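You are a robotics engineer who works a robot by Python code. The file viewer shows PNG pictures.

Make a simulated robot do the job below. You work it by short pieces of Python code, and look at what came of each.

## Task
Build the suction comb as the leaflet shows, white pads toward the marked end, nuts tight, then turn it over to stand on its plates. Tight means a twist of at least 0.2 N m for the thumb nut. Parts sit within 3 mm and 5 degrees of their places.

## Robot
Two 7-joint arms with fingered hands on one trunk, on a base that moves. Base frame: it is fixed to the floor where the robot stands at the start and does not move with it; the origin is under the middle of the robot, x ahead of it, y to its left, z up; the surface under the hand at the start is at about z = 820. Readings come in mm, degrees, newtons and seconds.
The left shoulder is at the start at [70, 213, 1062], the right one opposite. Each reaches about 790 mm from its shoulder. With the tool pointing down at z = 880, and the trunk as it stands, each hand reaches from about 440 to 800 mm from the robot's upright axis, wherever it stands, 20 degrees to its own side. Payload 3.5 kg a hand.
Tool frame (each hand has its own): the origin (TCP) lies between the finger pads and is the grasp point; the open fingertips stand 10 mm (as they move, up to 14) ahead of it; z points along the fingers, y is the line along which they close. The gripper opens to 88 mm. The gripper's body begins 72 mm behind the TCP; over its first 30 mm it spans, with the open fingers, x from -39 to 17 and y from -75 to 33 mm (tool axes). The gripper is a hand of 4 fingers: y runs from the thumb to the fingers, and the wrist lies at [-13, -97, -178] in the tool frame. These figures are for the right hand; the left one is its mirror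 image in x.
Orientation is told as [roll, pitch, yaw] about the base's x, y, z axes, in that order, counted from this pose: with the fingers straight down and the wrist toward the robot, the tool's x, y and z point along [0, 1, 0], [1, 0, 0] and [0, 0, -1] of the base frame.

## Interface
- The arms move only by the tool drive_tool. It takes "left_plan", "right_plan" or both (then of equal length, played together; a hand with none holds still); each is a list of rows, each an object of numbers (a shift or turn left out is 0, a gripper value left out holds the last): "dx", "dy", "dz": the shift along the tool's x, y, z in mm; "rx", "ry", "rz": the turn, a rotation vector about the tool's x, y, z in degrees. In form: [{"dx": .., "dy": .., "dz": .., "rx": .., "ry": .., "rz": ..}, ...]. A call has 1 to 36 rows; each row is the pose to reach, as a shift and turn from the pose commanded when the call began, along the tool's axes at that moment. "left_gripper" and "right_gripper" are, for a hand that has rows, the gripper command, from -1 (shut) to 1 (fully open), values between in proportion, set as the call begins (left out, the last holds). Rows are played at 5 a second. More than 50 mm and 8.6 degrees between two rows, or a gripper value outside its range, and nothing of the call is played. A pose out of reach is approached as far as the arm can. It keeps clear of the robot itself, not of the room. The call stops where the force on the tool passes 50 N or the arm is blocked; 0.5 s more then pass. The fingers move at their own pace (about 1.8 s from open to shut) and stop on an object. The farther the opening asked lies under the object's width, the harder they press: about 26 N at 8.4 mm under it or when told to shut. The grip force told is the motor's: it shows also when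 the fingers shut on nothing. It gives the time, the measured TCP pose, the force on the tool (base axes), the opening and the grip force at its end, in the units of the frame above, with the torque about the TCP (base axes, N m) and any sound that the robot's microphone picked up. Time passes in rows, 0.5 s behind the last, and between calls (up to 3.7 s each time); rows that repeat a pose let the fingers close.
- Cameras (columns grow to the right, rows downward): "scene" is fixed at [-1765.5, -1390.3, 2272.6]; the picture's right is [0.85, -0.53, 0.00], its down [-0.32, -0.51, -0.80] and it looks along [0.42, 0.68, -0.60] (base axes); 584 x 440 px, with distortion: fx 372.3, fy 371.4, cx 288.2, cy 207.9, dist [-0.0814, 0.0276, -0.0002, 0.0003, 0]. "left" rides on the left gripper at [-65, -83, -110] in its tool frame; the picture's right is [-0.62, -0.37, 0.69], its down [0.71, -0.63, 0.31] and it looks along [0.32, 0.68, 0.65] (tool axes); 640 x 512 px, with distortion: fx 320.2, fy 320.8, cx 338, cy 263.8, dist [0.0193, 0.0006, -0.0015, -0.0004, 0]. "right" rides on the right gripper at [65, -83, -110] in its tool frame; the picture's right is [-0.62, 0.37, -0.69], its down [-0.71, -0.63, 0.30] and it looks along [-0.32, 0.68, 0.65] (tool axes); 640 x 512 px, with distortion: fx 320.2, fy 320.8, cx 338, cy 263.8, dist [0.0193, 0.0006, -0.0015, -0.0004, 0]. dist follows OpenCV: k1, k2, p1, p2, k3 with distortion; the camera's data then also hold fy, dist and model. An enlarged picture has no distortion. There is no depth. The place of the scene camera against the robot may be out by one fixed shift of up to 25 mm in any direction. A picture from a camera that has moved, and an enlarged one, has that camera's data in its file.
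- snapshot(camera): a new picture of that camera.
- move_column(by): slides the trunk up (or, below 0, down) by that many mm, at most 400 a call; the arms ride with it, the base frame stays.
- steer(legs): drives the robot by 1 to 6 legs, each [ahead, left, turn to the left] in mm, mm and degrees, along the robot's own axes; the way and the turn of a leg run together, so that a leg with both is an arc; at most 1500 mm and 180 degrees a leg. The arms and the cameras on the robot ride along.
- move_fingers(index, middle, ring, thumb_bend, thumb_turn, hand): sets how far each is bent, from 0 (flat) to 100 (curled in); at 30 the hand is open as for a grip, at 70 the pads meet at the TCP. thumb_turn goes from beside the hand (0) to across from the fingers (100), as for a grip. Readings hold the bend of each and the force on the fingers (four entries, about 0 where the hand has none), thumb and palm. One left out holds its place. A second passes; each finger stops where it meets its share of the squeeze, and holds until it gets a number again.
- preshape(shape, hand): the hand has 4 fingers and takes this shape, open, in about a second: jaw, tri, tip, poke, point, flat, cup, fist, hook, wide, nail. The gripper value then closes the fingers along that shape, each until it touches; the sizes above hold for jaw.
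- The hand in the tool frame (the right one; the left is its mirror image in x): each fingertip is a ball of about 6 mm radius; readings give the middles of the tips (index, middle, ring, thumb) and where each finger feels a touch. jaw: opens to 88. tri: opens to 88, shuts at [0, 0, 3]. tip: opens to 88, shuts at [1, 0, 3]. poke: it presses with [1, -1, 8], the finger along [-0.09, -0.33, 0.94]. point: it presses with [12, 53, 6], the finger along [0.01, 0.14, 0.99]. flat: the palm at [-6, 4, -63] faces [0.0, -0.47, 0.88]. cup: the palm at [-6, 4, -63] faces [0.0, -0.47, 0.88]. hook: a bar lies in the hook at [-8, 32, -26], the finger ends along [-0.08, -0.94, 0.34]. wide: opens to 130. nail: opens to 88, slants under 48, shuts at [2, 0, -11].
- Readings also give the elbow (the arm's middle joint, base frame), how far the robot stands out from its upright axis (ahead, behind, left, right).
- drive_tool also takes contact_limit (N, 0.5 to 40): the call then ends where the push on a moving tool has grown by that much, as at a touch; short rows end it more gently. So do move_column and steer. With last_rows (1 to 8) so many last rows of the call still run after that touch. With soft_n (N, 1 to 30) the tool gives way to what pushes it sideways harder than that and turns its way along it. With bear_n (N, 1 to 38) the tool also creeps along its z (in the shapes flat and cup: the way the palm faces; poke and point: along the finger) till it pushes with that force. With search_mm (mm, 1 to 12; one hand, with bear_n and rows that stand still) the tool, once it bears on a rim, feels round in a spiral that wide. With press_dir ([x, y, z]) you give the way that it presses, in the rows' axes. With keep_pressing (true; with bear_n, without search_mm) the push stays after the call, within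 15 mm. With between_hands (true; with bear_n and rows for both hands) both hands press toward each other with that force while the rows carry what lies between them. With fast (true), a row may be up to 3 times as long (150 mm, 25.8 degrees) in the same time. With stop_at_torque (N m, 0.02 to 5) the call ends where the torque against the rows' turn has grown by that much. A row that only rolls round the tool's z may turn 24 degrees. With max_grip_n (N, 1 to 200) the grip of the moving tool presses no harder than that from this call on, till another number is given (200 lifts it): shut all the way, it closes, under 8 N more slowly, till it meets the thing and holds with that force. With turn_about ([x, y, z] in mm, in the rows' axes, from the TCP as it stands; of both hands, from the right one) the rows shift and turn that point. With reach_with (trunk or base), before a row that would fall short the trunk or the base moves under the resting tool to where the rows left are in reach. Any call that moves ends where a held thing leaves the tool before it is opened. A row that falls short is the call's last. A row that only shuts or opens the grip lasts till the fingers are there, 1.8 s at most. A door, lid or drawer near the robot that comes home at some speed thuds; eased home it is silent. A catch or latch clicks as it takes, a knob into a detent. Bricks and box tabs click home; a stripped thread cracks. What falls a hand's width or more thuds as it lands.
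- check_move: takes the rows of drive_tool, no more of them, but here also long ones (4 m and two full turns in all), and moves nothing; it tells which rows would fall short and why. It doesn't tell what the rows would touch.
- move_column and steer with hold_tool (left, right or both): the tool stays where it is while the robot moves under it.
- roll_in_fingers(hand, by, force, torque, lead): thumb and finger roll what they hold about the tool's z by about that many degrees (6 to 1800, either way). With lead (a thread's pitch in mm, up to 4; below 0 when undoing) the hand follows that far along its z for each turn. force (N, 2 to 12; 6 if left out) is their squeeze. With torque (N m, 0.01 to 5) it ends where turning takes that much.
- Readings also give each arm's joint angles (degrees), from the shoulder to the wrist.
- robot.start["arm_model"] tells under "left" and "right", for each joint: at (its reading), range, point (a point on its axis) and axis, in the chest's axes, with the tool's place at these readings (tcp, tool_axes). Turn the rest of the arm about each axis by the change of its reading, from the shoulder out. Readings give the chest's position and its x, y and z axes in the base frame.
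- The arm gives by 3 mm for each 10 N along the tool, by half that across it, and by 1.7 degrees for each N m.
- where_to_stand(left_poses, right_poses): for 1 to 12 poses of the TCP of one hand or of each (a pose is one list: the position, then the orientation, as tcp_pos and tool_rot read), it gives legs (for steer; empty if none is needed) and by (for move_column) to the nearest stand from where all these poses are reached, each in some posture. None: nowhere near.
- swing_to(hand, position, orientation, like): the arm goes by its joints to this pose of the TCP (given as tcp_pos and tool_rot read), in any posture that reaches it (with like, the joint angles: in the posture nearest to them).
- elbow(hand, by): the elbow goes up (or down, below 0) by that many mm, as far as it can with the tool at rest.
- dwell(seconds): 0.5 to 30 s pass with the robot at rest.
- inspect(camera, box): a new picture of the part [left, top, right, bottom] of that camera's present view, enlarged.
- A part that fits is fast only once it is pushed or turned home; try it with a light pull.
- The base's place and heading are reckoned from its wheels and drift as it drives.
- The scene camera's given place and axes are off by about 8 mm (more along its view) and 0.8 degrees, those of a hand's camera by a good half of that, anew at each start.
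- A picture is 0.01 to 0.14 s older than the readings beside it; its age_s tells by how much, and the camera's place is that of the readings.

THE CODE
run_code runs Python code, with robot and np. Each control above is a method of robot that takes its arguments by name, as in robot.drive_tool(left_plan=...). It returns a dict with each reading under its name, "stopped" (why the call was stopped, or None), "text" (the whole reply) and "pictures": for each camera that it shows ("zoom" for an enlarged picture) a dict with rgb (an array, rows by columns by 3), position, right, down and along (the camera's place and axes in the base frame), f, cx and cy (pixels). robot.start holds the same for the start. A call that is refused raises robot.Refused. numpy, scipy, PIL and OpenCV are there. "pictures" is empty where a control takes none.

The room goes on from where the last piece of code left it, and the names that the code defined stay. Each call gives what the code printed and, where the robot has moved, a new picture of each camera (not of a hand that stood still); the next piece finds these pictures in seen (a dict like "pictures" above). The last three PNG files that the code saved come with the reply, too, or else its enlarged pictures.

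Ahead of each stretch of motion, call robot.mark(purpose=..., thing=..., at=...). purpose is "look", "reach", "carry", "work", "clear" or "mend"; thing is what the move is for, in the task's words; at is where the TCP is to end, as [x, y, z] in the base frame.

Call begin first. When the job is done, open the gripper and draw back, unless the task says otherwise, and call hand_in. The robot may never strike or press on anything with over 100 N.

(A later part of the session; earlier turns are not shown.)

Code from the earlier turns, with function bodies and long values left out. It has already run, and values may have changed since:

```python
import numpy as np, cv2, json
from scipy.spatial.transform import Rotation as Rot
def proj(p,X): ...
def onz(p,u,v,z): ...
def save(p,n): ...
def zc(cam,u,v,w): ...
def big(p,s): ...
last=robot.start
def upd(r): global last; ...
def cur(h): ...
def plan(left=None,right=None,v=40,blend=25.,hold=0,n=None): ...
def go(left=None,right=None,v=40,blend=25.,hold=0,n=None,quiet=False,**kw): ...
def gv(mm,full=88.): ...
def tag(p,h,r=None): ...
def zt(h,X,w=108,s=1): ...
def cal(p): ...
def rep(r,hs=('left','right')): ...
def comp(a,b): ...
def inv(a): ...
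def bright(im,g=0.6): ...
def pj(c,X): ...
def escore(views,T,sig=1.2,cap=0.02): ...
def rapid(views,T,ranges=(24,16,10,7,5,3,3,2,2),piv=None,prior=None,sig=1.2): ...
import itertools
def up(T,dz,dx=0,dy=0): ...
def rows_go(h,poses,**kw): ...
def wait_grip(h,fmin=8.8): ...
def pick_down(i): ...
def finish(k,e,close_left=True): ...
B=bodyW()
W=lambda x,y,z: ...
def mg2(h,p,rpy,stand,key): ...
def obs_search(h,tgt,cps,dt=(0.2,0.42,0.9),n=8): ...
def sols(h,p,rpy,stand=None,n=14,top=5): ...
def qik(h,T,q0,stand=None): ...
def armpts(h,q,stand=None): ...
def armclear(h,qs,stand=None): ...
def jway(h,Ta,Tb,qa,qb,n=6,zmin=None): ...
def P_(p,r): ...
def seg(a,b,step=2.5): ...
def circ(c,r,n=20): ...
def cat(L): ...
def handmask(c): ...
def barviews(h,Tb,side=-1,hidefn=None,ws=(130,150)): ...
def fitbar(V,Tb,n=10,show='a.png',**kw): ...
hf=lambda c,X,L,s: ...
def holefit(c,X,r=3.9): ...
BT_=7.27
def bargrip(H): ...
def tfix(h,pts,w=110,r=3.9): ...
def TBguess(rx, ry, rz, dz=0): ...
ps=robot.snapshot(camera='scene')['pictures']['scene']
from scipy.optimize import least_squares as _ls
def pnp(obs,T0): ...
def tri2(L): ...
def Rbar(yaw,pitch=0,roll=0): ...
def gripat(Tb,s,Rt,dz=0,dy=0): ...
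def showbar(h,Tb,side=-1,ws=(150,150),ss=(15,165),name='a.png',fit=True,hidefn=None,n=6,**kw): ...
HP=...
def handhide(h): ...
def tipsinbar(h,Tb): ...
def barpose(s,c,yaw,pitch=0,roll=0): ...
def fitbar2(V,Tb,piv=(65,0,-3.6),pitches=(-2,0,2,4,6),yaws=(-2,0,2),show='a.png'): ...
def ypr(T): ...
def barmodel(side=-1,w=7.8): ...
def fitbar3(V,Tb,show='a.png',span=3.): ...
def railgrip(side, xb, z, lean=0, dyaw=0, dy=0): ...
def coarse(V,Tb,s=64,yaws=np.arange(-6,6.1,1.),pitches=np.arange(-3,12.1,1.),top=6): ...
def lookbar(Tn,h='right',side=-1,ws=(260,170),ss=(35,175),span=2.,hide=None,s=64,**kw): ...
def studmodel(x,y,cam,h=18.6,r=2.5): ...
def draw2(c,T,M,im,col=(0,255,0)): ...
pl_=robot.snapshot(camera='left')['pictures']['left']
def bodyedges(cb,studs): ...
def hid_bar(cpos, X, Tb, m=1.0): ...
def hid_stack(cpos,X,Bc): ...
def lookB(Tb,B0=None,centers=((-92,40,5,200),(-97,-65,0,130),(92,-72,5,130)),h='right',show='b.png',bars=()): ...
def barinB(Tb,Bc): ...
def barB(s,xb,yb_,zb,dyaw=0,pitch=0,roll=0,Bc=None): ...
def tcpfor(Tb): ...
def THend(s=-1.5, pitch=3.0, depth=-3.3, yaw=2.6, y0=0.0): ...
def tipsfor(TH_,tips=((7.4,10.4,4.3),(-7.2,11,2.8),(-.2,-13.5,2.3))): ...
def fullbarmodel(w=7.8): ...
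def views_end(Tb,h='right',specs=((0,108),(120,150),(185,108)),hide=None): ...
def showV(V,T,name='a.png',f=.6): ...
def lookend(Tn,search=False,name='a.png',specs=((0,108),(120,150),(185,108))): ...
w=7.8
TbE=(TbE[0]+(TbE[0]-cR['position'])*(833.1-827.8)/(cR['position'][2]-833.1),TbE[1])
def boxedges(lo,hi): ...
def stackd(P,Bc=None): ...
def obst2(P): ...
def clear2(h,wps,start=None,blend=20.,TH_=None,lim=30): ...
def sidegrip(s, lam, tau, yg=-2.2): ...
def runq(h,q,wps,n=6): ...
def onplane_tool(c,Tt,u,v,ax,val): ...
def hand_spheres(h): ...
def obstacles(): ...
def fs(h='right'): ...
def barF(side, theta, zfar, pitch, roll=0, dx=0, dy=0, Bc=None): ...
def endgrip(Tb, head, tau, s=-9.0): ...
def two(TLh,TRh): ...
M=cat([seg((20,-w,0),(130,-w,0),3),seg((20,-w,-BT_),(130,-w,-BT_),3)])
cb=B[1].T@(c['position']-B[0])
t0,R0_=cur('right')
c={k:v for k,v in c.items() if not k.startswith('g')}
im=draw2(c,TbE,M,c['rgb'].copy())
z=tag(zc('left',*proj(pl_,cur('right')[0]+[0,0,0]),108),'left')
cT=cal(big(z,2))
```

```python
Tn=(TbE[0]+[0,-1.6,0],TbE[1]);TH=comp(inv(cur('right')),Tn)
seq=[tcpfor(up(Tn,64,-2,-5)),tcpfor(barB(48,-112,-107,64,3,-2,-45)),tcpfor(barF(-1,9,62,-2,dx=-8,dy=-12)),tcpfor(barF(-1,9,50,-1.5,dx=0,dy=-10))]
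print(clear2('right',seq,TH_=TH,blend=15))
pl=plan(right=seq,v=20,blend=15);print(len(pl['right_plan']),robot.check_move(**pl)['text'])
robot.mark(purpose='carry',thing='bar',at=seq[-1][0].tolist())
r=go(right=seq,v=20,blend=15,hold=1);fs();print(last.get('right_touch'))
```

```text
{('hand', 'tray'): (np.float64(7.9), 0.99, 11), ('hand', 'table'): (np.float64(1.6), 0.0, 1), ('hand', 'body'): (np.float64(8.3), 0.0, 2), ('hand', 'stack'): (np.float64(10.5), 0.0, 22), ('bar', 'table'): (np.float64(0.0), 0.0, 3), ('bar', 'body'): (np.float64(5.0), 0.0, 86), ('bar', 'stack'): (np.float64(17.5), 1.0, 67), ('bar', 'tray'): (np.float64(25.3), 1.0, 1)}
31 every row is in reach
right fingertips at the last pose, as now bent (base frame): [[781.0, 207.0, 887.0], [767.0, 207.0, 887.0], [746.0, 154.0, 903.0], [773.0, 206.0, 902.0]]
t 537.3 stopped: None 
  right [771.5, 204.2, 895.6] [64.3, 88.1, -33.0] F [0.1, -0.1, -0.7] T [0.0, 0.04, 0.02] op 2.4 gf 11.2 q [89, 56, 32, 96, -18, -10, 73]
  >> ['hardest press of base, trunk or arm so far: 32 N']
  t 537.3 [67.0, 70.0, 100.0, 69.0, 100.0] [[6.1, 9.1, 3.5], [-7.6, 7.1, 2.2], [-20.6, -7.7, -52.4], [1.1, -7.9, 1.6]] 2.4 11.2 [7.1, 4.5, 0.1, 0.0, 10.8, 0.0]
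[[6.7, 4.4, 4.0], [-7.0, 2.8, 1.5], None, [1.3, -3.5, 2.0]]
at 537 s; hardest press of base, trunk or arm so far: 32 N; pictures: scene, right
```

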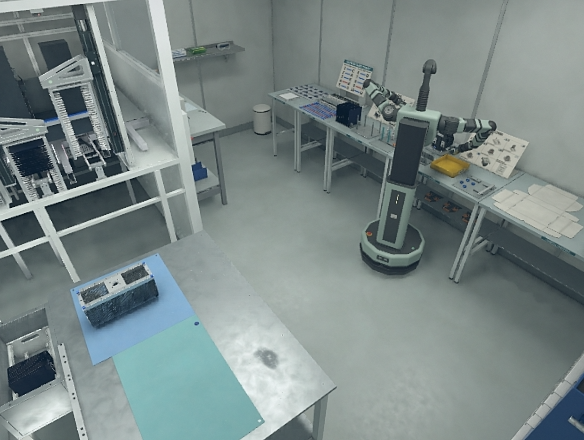

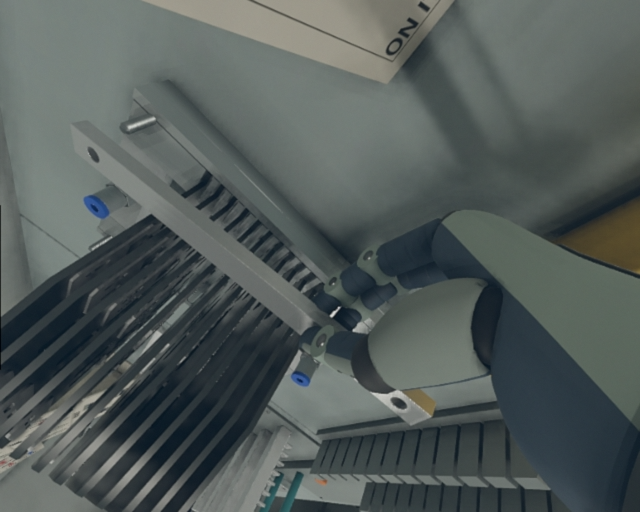

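```python
HP['right']=[np.array([(295,335),(312,322),(350,328),(366,326),(440,276),(500,276),(640,256),(640,512),(516,512),(488,380),(425,392),(388,398),(358,390),(345,378),(308,366),(295,352)],np.float32),
    np.array([(308,293),(328,268),(370,240),(450,204),(640,256),(500,294),(402,300),(352,333),(330,328),(308,306)],np.float32)]
def holes_pnp(h,Tn,px,w=108):
    # hole pixels in the full picture -> refine a start pose
    p0=robot.snapshot(camera=h)['pictures'][h];c=cal(tag(p0,h));obs=[]
    def f(x):
        Rm=Tn[1]@Rot.from_rotvec(x[3:]).as_matrix();t=Tn[0]+Tn[1]@[48,0,0]+x[:3]-Rm@[48,0,0]
        return np.r_[np.concatenate([proj(c,t+Rm@[s,0,0])-u for s,u in zip((0,183.8),px)]),x[:3]*0.3,x[3]*30,x[4:]*2]
    x=_ls(f,np.zeros(6)).x;Rm=Tn[1]@Rot.from_rotvec(x[3:]).as_matrix();return (Tn[0]+Tn[1]@[48,0,0]+x[:3]-Rm@[48,0,0],Rm)
Tn=holes_pnp('right',comp(cur('right'),TH),[(399,403),(94,154)])
Tc1=lookend(Tn,specs=((0,108),(105,200),(180,108)))
def bodyedges(cb,studs):
    L=[studmodel(x,y,cb,20.,2.9) for x,y in studs]
    L+=[seg((-104.3,-80,0),(-104.3,80,0),2.5),seg((-104.3,-80,0),(104.3,-80,0),3),seg((-104.3,80,0),(104.3,80,0),3),seg((104.3,-80,0),(104.3,-55,0),1.5),circ((-91.9,0,25),7,24),circ((91.9,0,25),7,24)]
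    return cat(L)
Bc=lookB(Tc1,centers=((92,-72,8,108),(92,0,20,108),(10,-80,0,200),(-92,0,20,108)));_=barinB(Tc1,Bc)
```

```text
bar [726.48 196.85 904.99] [15.07  7.06  2.1 ] [0.65, 0.63, 0.62, 0.61] tips [[54.4, -4.3, -11.6], [41.1, -0.3, -11.8], [46.7, -3.2, 4.4]] rel [171.    22.31 -89.91]
body [-0.4  1.2 -0.7] [-1.06 -0.03  0.2 ] 0.51
 in body: ypr [16.11  7.14  1.92] s at near stud -4.2 under there [ -92.8 -119.8   55.1] near hole [ -88.9 -118.6   54.5] far hole [ 86.4 -68.   31.7] far end [ 98.4 -64.6  30.1]
at 537 s; hardest press of base, trunk or arm so far: 32 N; pictures: a.png
```

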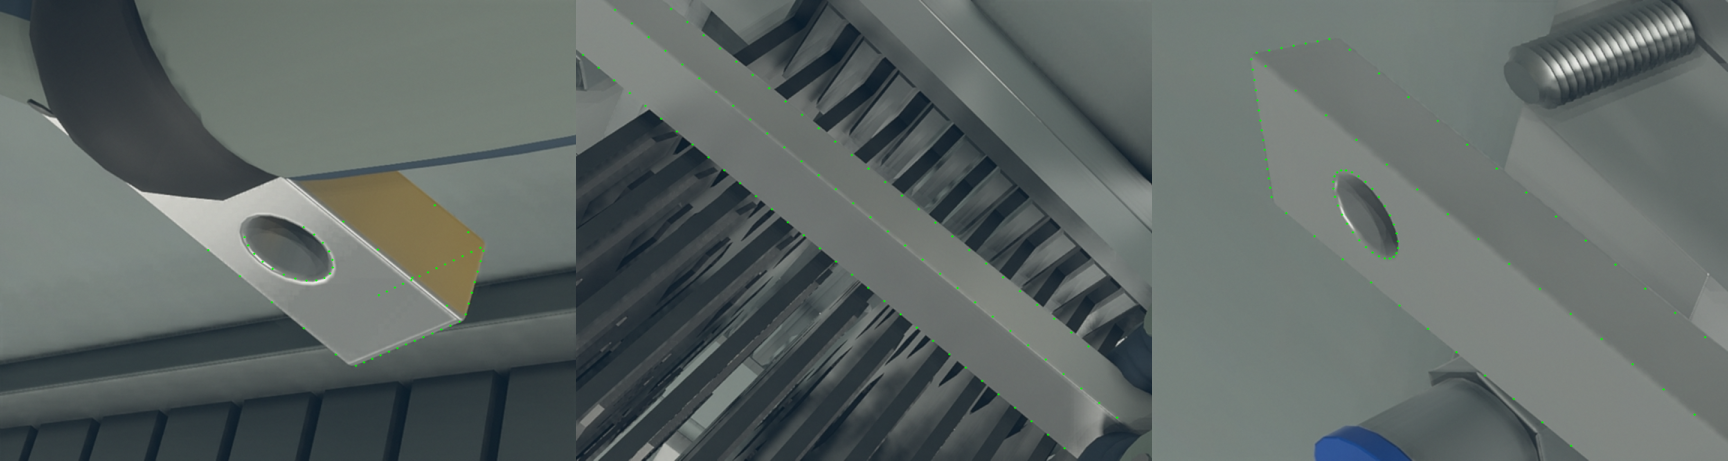

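```python
TH=comp(inv(cur('right')),Tc1)
Tg=tcpfor(barF(-1,14,25.5,5.0,Bc=Bc));print(Tg[0],clear2('right',[Tg],TH_=TH,blend=2))
r=go(right=[Tg],n=5,hold=1);fs()
def look2(Tn,specs=((0,108),(105,200),(180,108)),centers=((92,-72,12,108),(92,0,20,108),(10,-80,0,200),(-92,0,20,108))):
    T=lookend(Tn,specs=specs);Bc_=lookB(T,centers=centers);barinB(T,Bc_);return T,Bc_
Tc2,Bc=look2(comp(cur('right'),TH))
```

```text
[774.92 205.04 884.47] {('hand', 'tray'): (np.float64(6.8), 0.4, 11), ('bar', 'body'): (np.float64(23.5), 0.95, 85), ('bar', 'stack'): (np.float64(5.3), 0.0, 71), ('bar', 'tray'): (np.float64(20.4), 0.95, 1), ('hand', 'table'): (np.float64(29.6), 0.95, 6)}
t 538.7 stopped: None 
  right [776.9, 203.6, 883.6] [67.5, 85.4, -31.1] F [1.0, 0.4, 0.0] T [0.03, 0.04, -0.01] op 2.4 gf 11.1 q [87, 55, 33, 95, -20, -6, 72]
  >> ['hardest press of base, trunk or arm so far: 32 N']
  t 538.7 [67.0, 70.0, 100.0, 69.0, 100.0] [[6.1, 9.1, 3.5], [-7.6, 7.1, 2.2], [-20.6, -7.7, -52.4], [1.1, -7.9, 1.6]] 2.4 11.1 [7.2, 4.5, 0.0, 0.0, 10.9, 0.1]
bar [731.82 196.89 891.43] [14.11  5.3   0.75] [0.67, 0.63, 0.6, 0.59] tips [[54.1, -4.3, -11.6], [40.9, -0.1, -11.8], [46.3, -2.9, 4.4]] rel [170.74  22.84 -89.57]
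body [-1.9 -1.6 -0.3] [-0.98 -0.03 -0.41] 0.53
 in body: ypr [15.13  5.22  1.16] s at near stud -11.0 under there [ -92.6 -118.9   40.3] near hole [ -82.  -116.    39.3] far hole [ 94.7 -68.3  22.6] far end [106.8 -65.   21.4]
at 539 s; hardest press of base, trunk or arm so far: 32 N; pictures: scene, right, a.png
```

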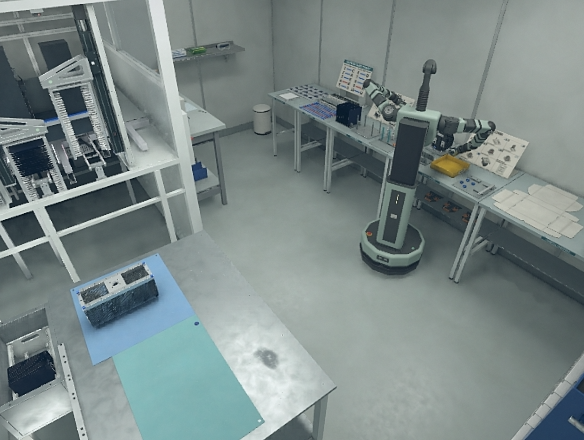

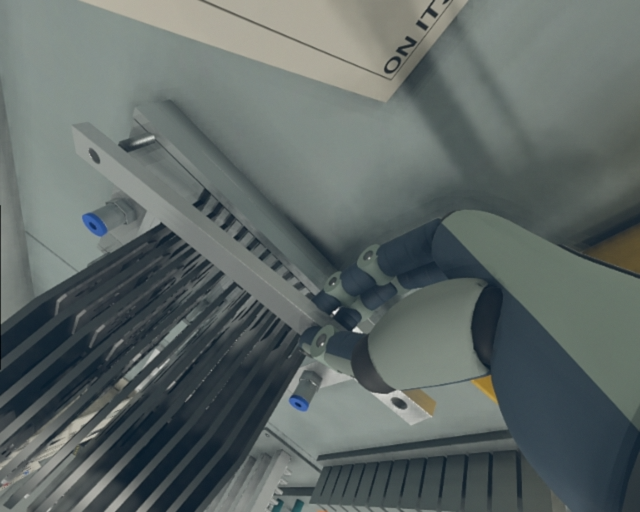

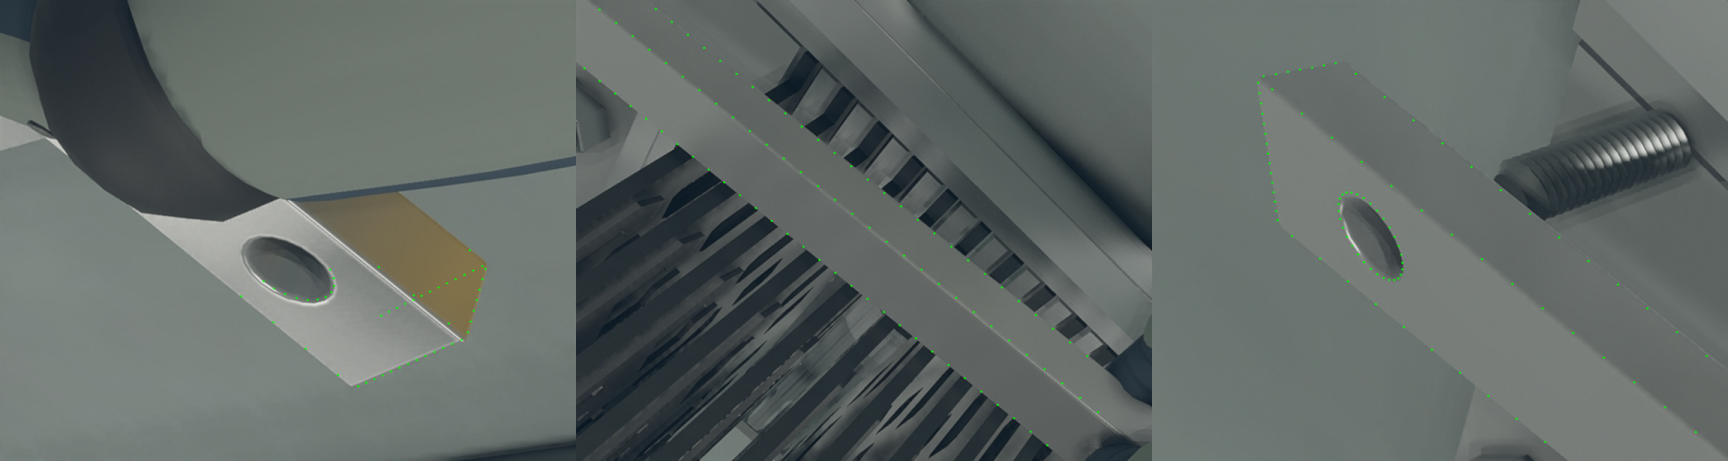

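```python
def bodyedges(cb,studs):
    L=[studmodel(x,y,cb,20.,2.9) for x,y in studs]
    L+=[seg((-104.3,-80,0),(104.3,-80,0),3),seg((-104.3,80,0),(104.3,80,0),3),seg((104.3,-80,0),(104.3,-55,0),1.5),circ((-91.9,0,25),7,24),circ((91.9,0,25),7,24)]
    return cat(L)
ims=[]
for X,w_ in (((92,-72,12),108),((92,0,20),108),((-92,0,20),108)):
    c=cal(zt('right',W(*X),w_,1.5));cb=B[1].T@(c['position']-B[0]);M=bodyedges(cb,[(91.9,-71.9),(91.9,71.9)])
    ims.append(draw2(c,Bc,M,draw2(c,B,M,c['rgb'].copy(),(255,0,0))))
save(ims[0],'a.png');save(np.hstack(ims[1:]),'b.png')
z=zc('scene',*proj(ps,W(60,-72,20)),24);save(big(z,2),'c.png')
```

```text
at 539 s; hardest press of base, trunk or arm so far: 32 N; pictures: a.png, b.png, c.png
```

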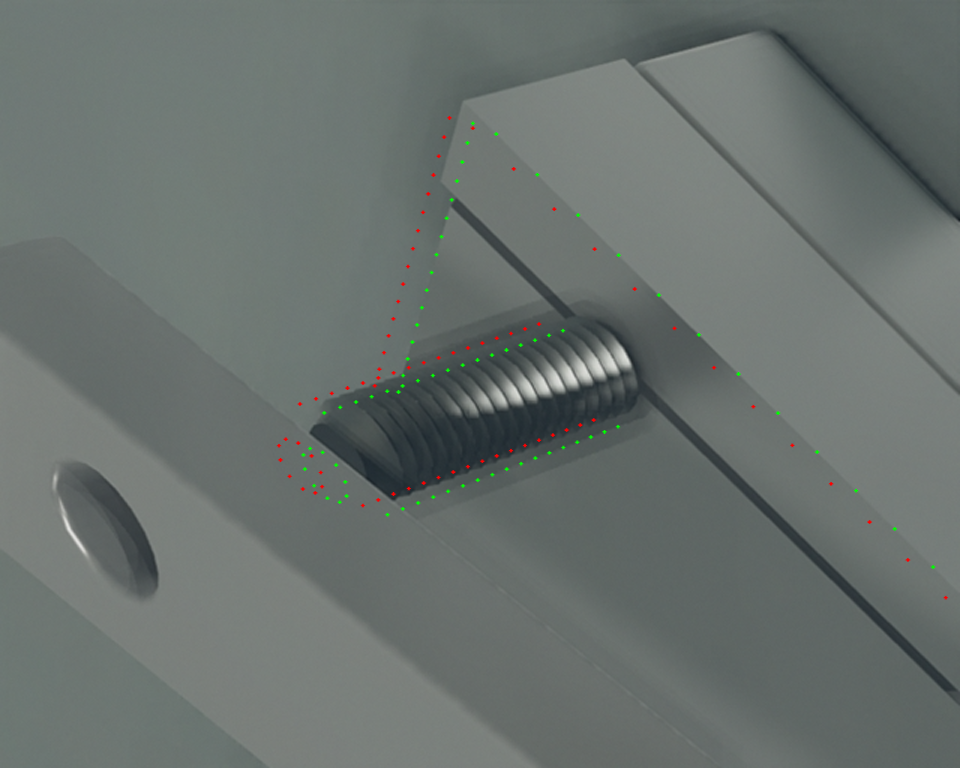

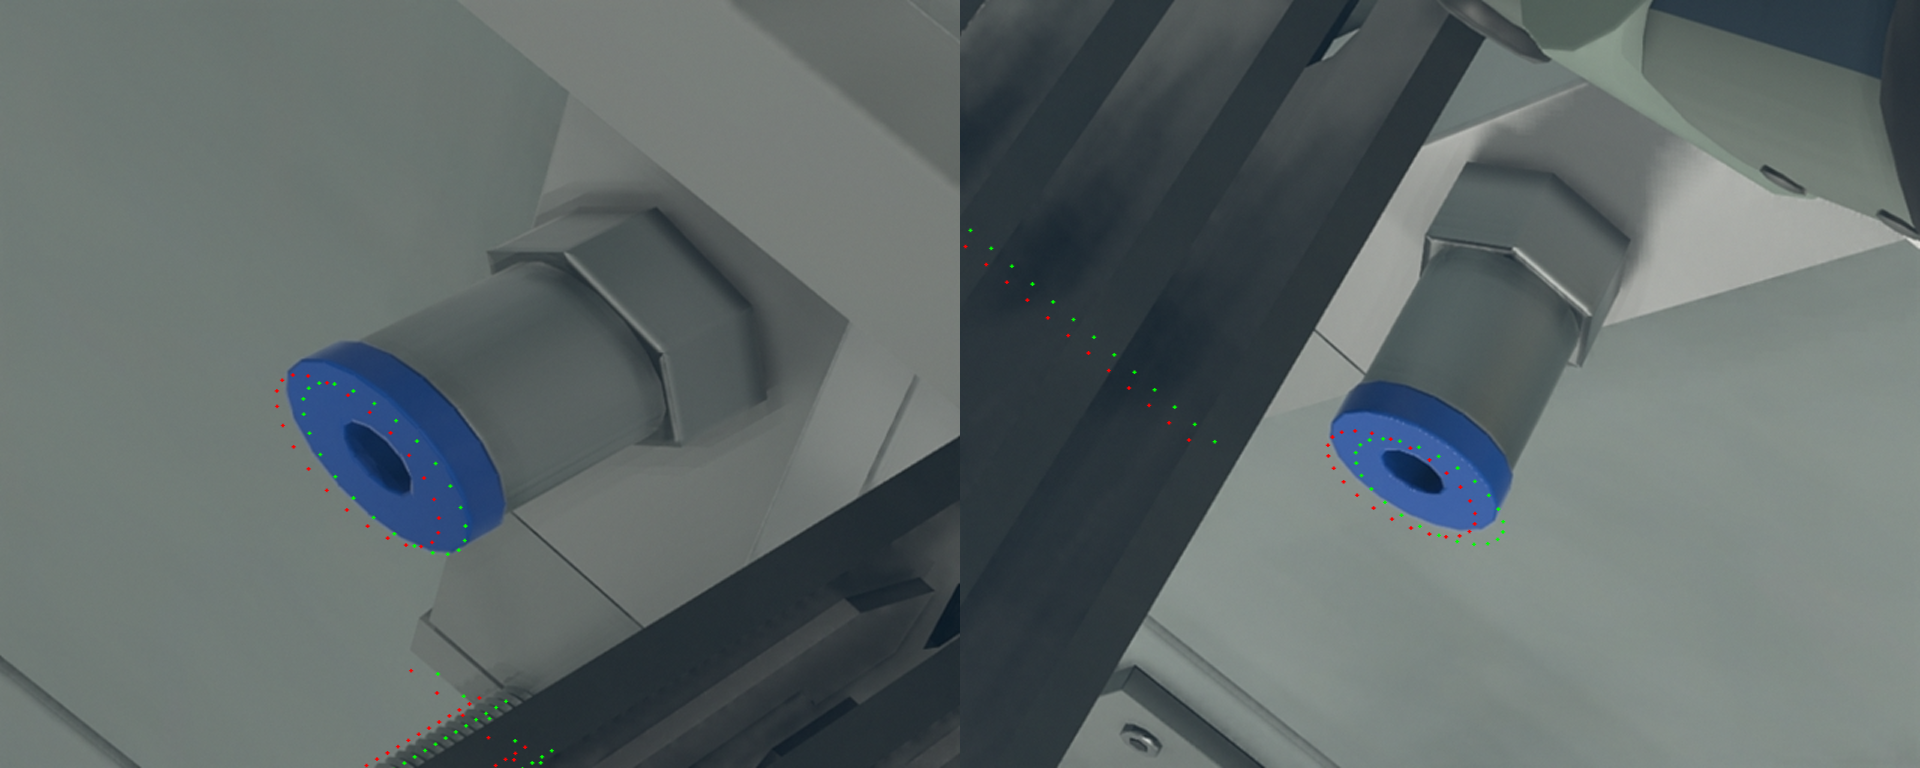

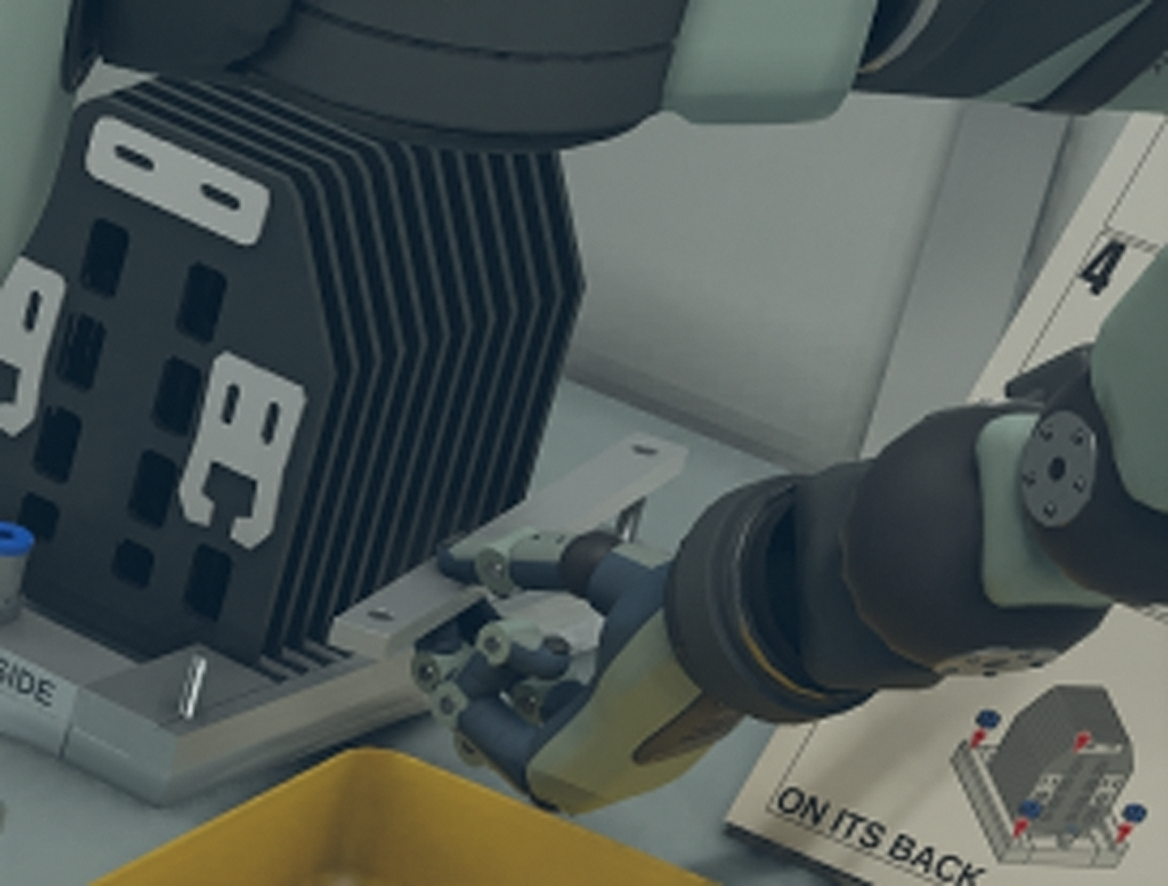

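```python
Tq=comp(inv(B),Tc2);print('far hole in nominal body',Tq[0]+Tq[1]@[183.8,0,-BT_])
c=cal(zt('right',W(92,-72,12),108,1.5));print(c['position'],onz(c,106,531,844.4+23+7.3)-W(91.9,-71.9,0),onz(c,335,458,844.4+19)-W(91.9,-71.9,0),onz(c,588,372,844.4)-W(91.9,-71.9,0))
zs=big(zc('scene',*(proj(ps,W(92,-72,20))+[0.5,1.5]),10),2);save(bright(zs['rgb']),'a.png')
P=pj(zs,np.array([W(91.9,-71.9,0),W(91.9,-71.9,19),W(91.9,-71.9,30)]))[0];print(P, zs['f'])
```

```text
far hole in nominal body [ 92.97 -69.62  22.82]
[820.01  90.6  971.73] [ 1.39  2.08 30.3 ] [-1.07 -1.4  19.  ] [-0.24  0.36  0.  ]
[[535.25 460.32]
 [553.23 400.94]
 [563.7  366.36]] 10661.2
at 539 s; hardest press of base, trunk or arm so far: 32 N; pictures: a.png
```

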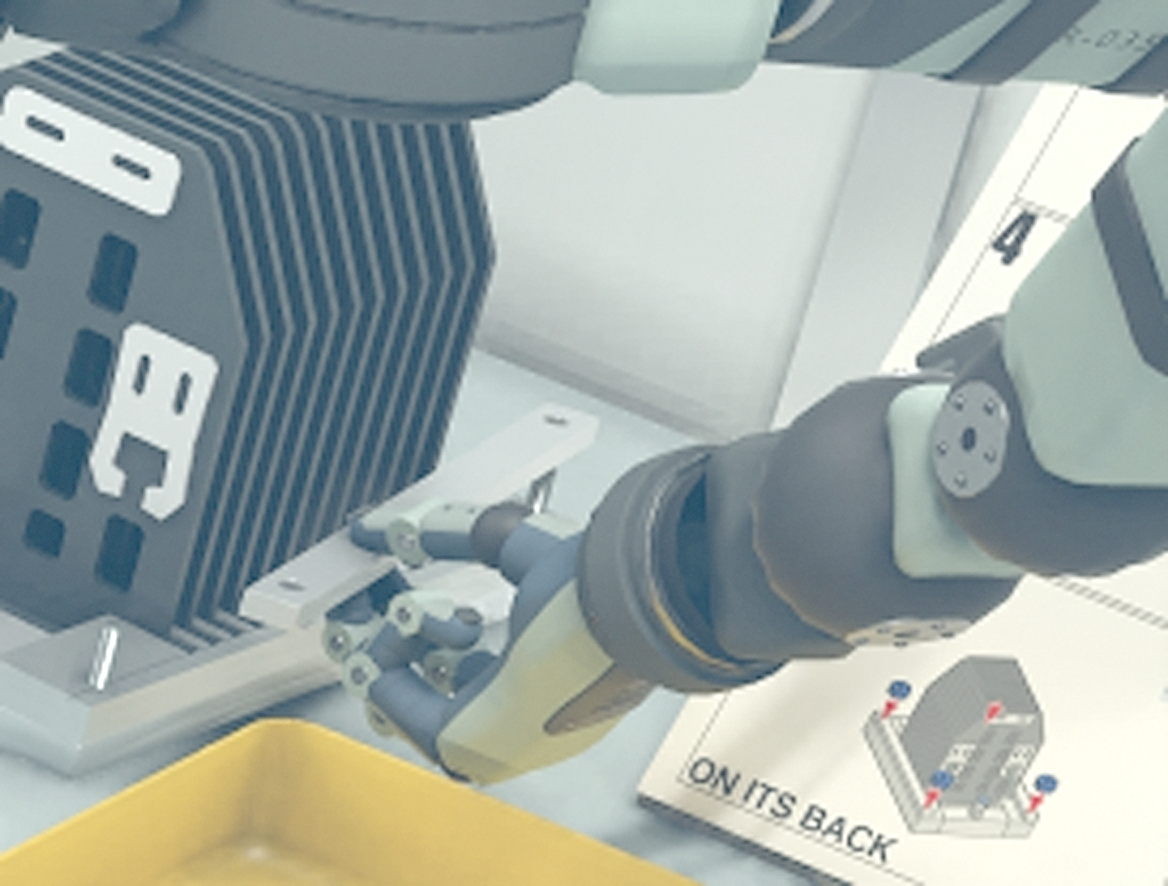

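```python
def crop(im,u,v,r=60,f=7):
    return cv2.resize(im[int(v)-r:int(v)+r,int(u)-r:int(u)+r],None,fx=f,fy=f,interpolation=cv2.INTER_CUBIC),(int(u)-r,int(v)-r,f)
def stretch(im):
    a=im.astype(float);lo,hi=np.percentile(a,(1,99.5));return np.uint8(np.clip((a-lo)/(hi-lo),0,1)*255)
Pn=pj(zs,np.array([W(-91.9,-71.9,0),W(-91.9,-71.9,19)]))[0];print(Pn)
outs=[]
for (u,v),Pm in (((104,660),Pn),((548,460),P)):
    im,(u0,v0,f)=crop(zs['rgb'],u,v);im=stretch(im)
    for k in range(0,120,10):
        cv2.putText(im,str(u0+k),(k*f,12),0,0.4,(255,0,0));cv2.putText(im,str(v0+k),(0,k*f+4),0,0.4,(255,0,0))
        for j in range(0,120,10): cv2.circle(im,(int((k+.5)*f),int((j+.5)*f)),1,(255,0,0),-1)
    outs.append(im)
save(np.hstack(outs),'a.png')
```

```text
[[ 98.39 613.5 ]
 [115.17 553.21]]
at 539 s; hardest press of base, trunk or arm so far: 32 N; pictures: a.png
```

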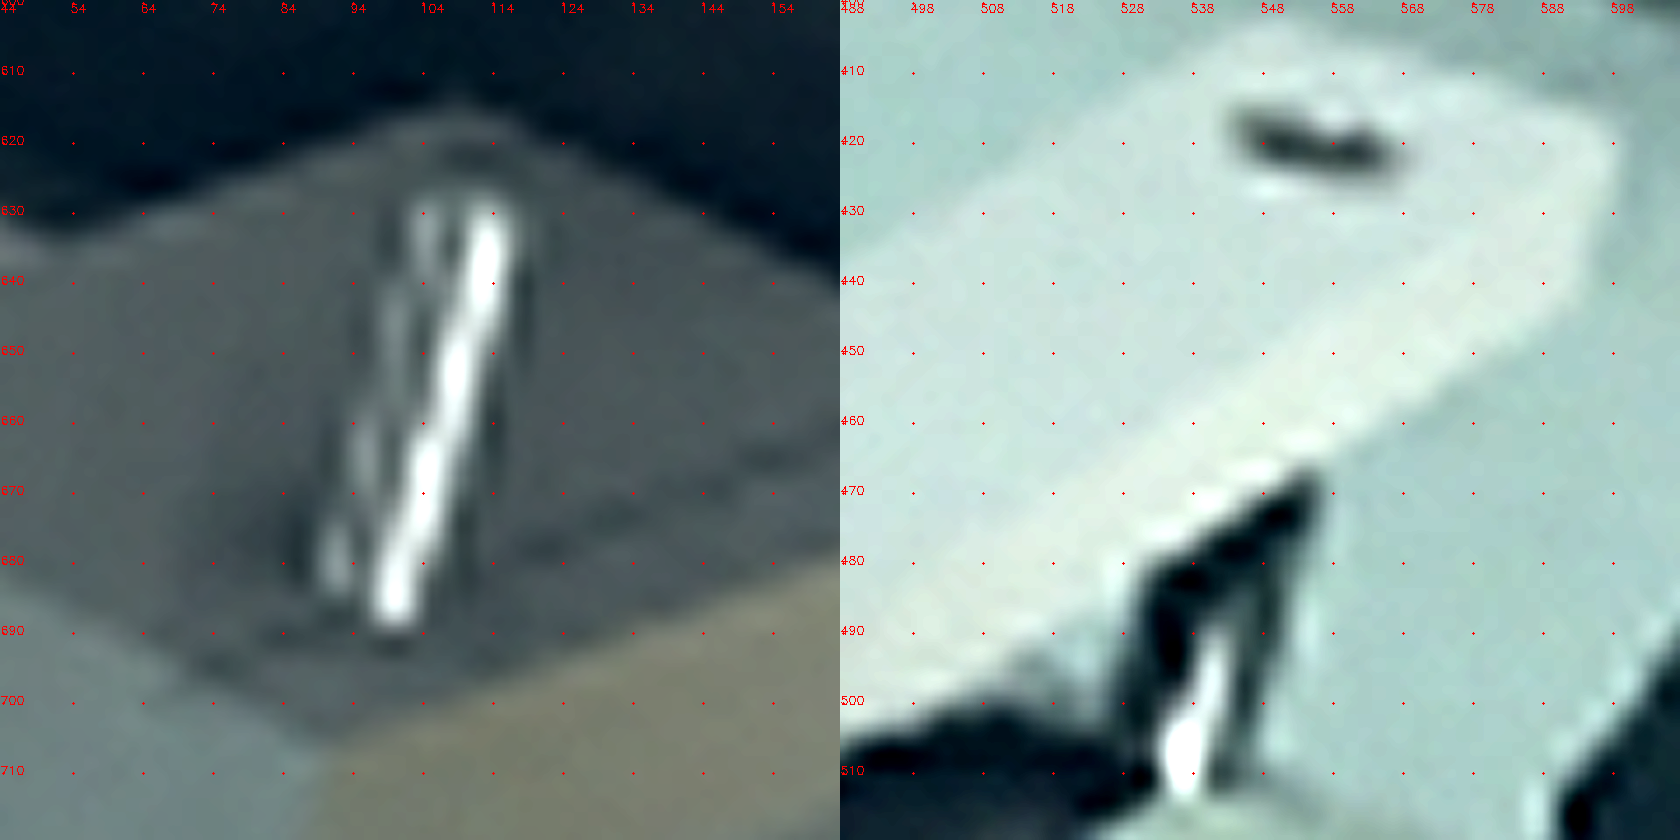

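```python
TH=comp(inv(cur('right')),Tc2)
def holepix(h='right',s=183.8,Tn=None):
    Tn=Tn or comp(cur(h),TH);c=cal(zt(h,Tn[0]+Tn[1]@[s,0,0],108,1.5));c={k:v for k,v in c.items() if not k.startswith('g')};M=circ((0,0,0),3.9,40);best=[]
    for d in itertools.product((-3,0,3),repeat=2):
        T1=rapid([(c,M)],(Tn[0]+Tn[1]@[s+d[0],d[1],0],Tn[1]),ranges=(14,10,7,5,3,2),piv=np.zeros(3),prior=[.05,.05,5,1e9,1e9,1e9]);best.append((escore([(c,M)],T1),T1[0]))
    sc,X=max(best,key=lambda x:x[0]);d=X-c['position'];return c['position'],d/np.linalg.norm(d),sc
def farshift():
    # how far the far hole has moved in the hand (up positive), from its pixel
    o,d,sc=holepix();Tn=comp(cur('right'),TH);X=Tn[0]+Tn[1]@[183.8,0,0];t=(X-o)@d;e=o+t*d-X;print('  hole off its place in the hand',e.round(2),round(sc,2));return e
def views_far(X=(92,-72,14)):
    c=cal(zt('right',W(*X),108,1.5));save(c,'a.png')
    zs=big(zc('scene',*(proj(ps,W(92,-72,20))+[0.5,1.5]),10),2);im,(u0,v0,f)=crop(zs['rgb'],548,470);im=stretch(im)
    for v in range(410,530,6): cv2.circle(im,(int((540+(490-v)*0.303-u0+.5)*f),int((v-v0+.5)*f)),2,(255,0,0),-1)
    save(im,'b.png');return c
t0,R0_=cur('right');d=np.array([-1.8,-2.9,0])
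r=rows_go('right',[(t0+d*k+[0,0,-z_],R0_) for k,z_ in ((.3,0),(.7,.3),(1,1),(1,2),(1,3))]);farshift();c=views_far()
```

```text
t 539.9 stopped: None 
  right [773.7, 203.4, 880.2] [67.5, 85.4, -31.1] F [-0.3, 0.7, -1.6] T [0.0, 0.04, 0.0] op 2.4 gf 11.2 q [87, 55, 33, 95, -20, -6, 72]
  >> ['hardest press of base, trunk or arm so far: 32 N']
  hole off its place in the hand [-0.17  0.03 -0.1 ] 0.89
at 540 s; hardest press of base, trunk or arm so far: 32 N; pictures: scene, right, a.png, b.png
```

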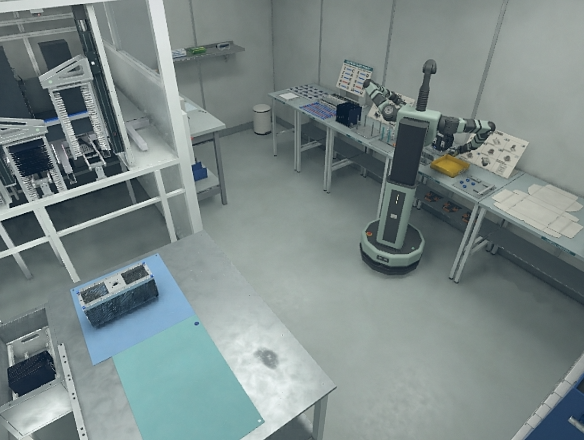

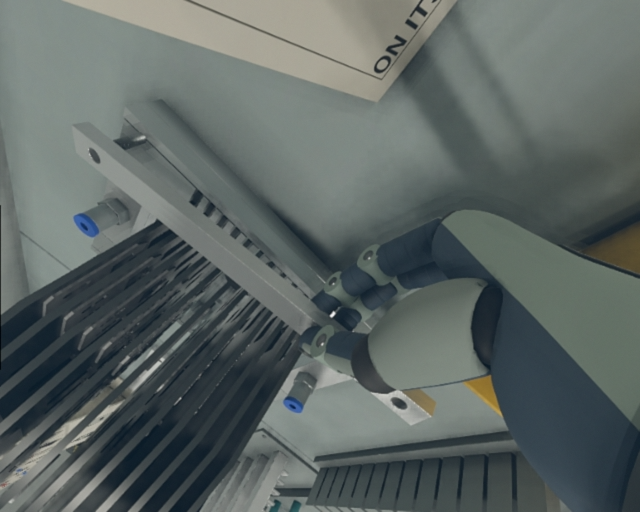

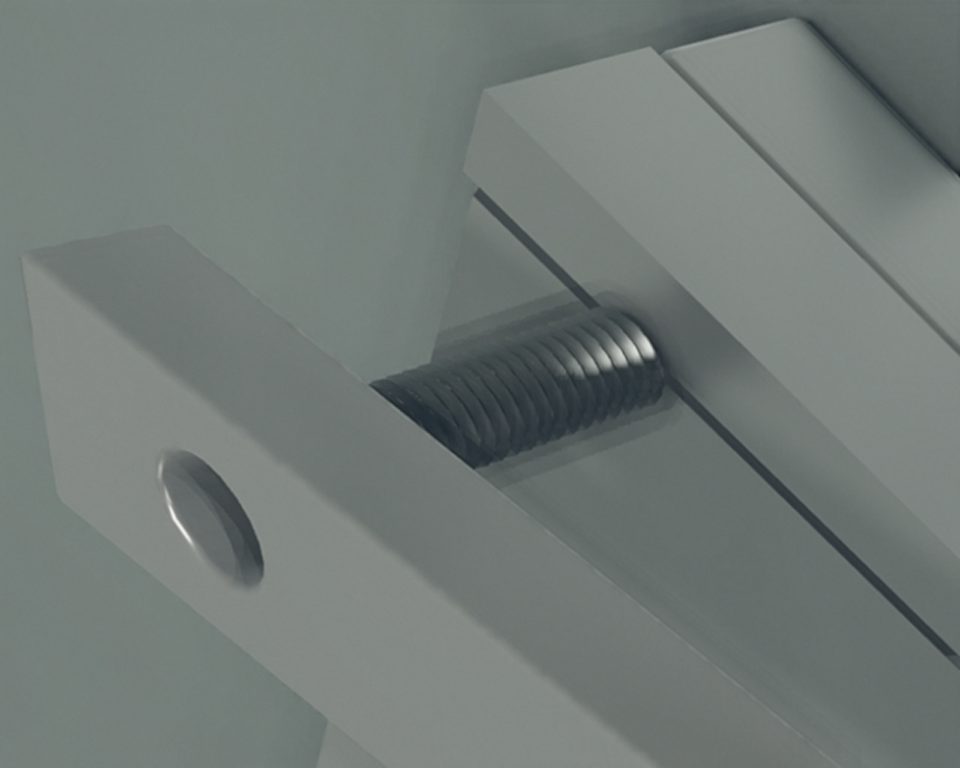

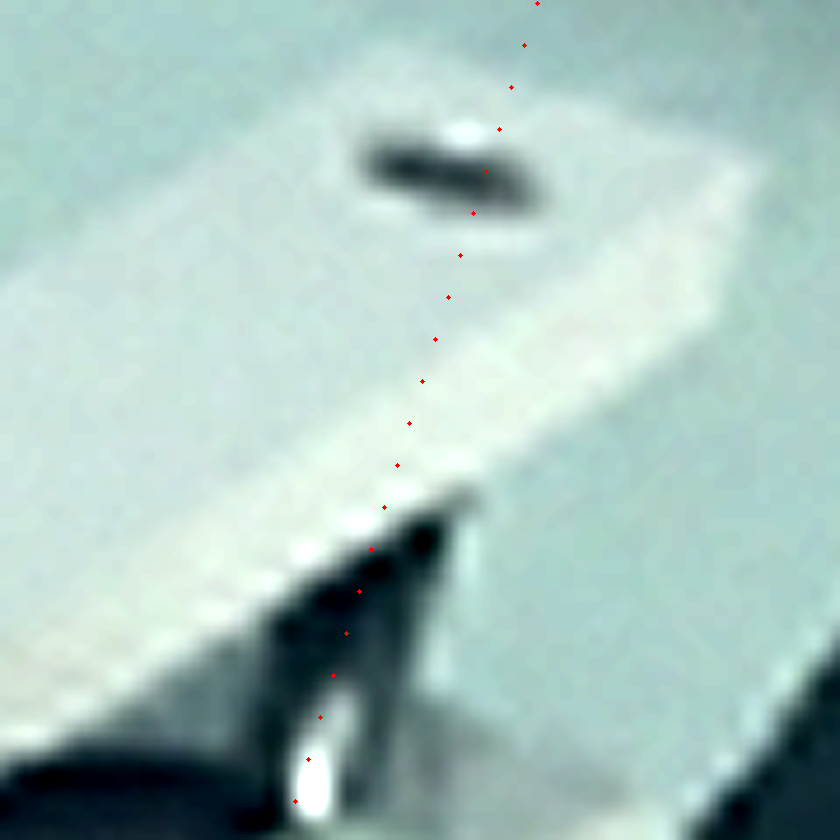

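```python
t0,R0_=cur('right');d=np.array([1.0,-1.6,0])
r=rows_go('right',[(t0+d*k+[0,0,-z_],R0_) for k,z_ in ((.5,0),(1,0),(1,.7),(1,2),(1,3.5),(1,5))]);farshift();c=views_far()
```

```text
t 541.4 stopped: None 
  right [775.4, 200.2, 876.0] [67.8, 85.5, -30.9] F [0.5, 0.7, -1.2] T [0.02, -0.01, 0.02] op 1.9 gf 10.6 q [86, 55, 33, 93, -21, -7, 72]
  >> ['hardest press of base, trunk or arm so far: 32 N']
  hole off its place in the hand [-0.46  0.47  0.31] 0.26
at 541 s; hardest press of base, trunk or arm so far: 32 N; pictures: scene, right, a.png, b.png
```

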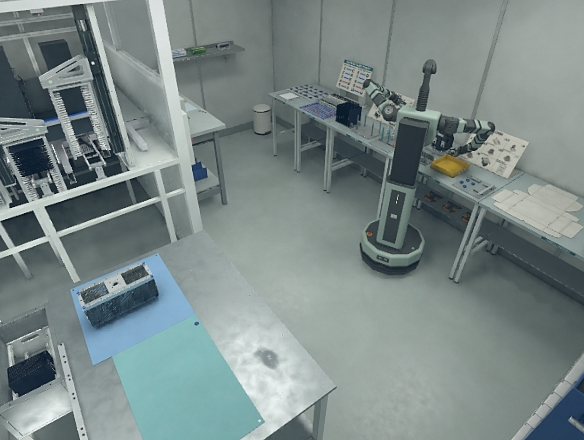

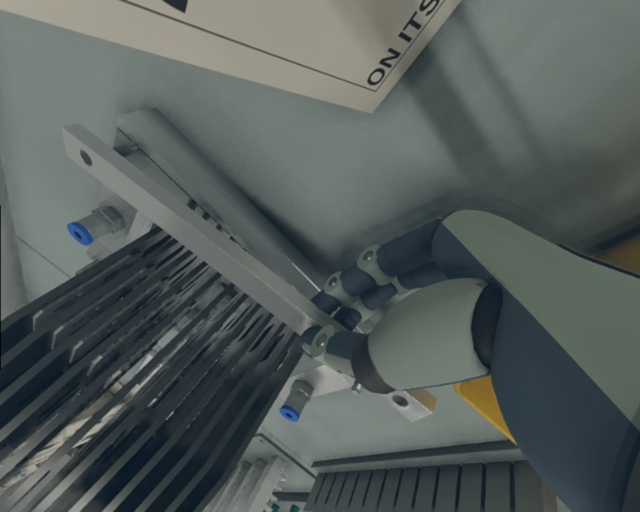

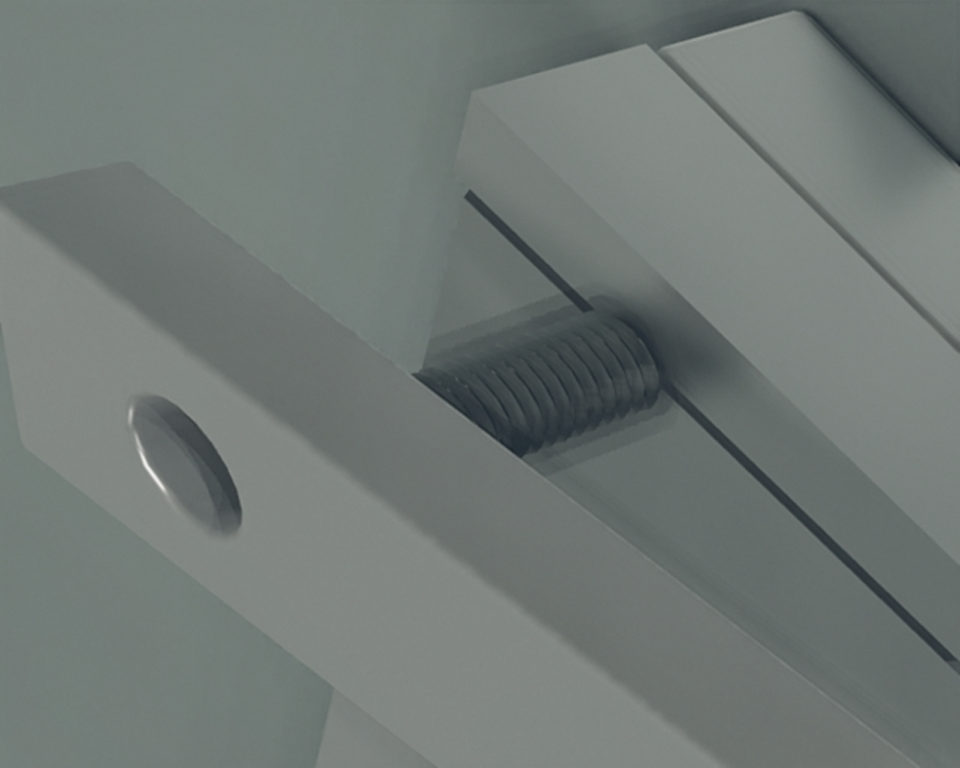

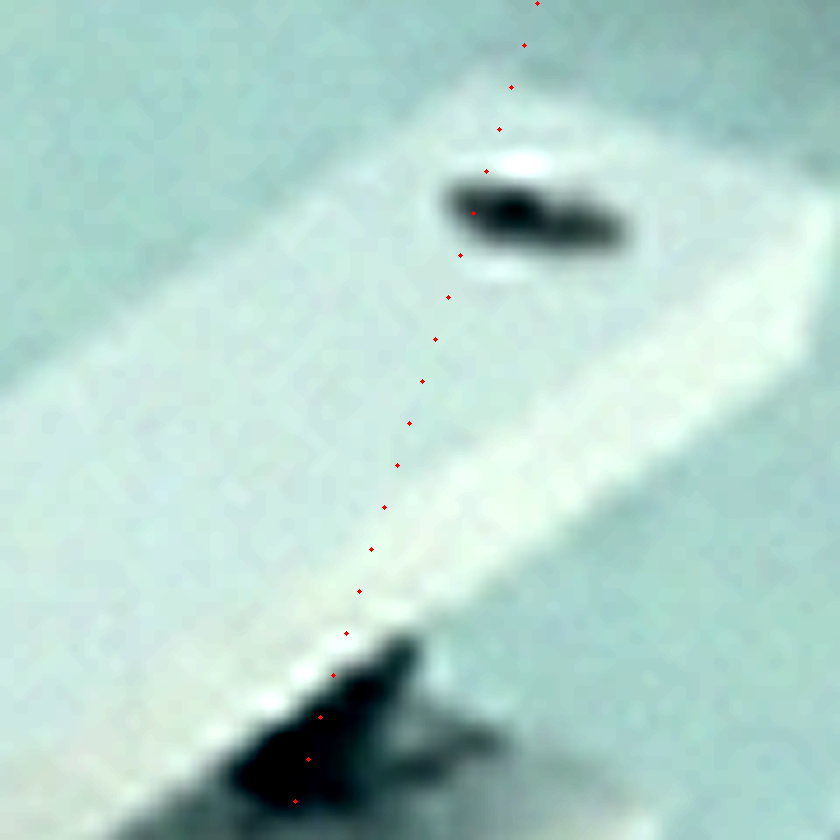

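```python
def slide(d,n=5,h='right',**kw):
    t0,R0_=cur(h);d=np.array(d,float);return rows_go(h,[(t0+d*k,R0_) for k in np.arange(1,n+1)/n],**kw)
r=slide([-1.7,2.0,0]);c=views_far()
```

```text
t 542.7 stopped: None 
  right [774.5, 201.6, 874.6] [68.0, 85.4, -30.6] F [0.2, -0.5, -0.7] T [-0.05, 0.0, 0.0] op 1.9 gf 10.9 q [85, 54, 33, 94, -21, -6, 72]
  >> ['hardest press of base, trunk or arm so far: 32 N']
at 543 s; hardest press of base, trunk or arm so far: 32 N; pictures: scene, a.png, b.png
```

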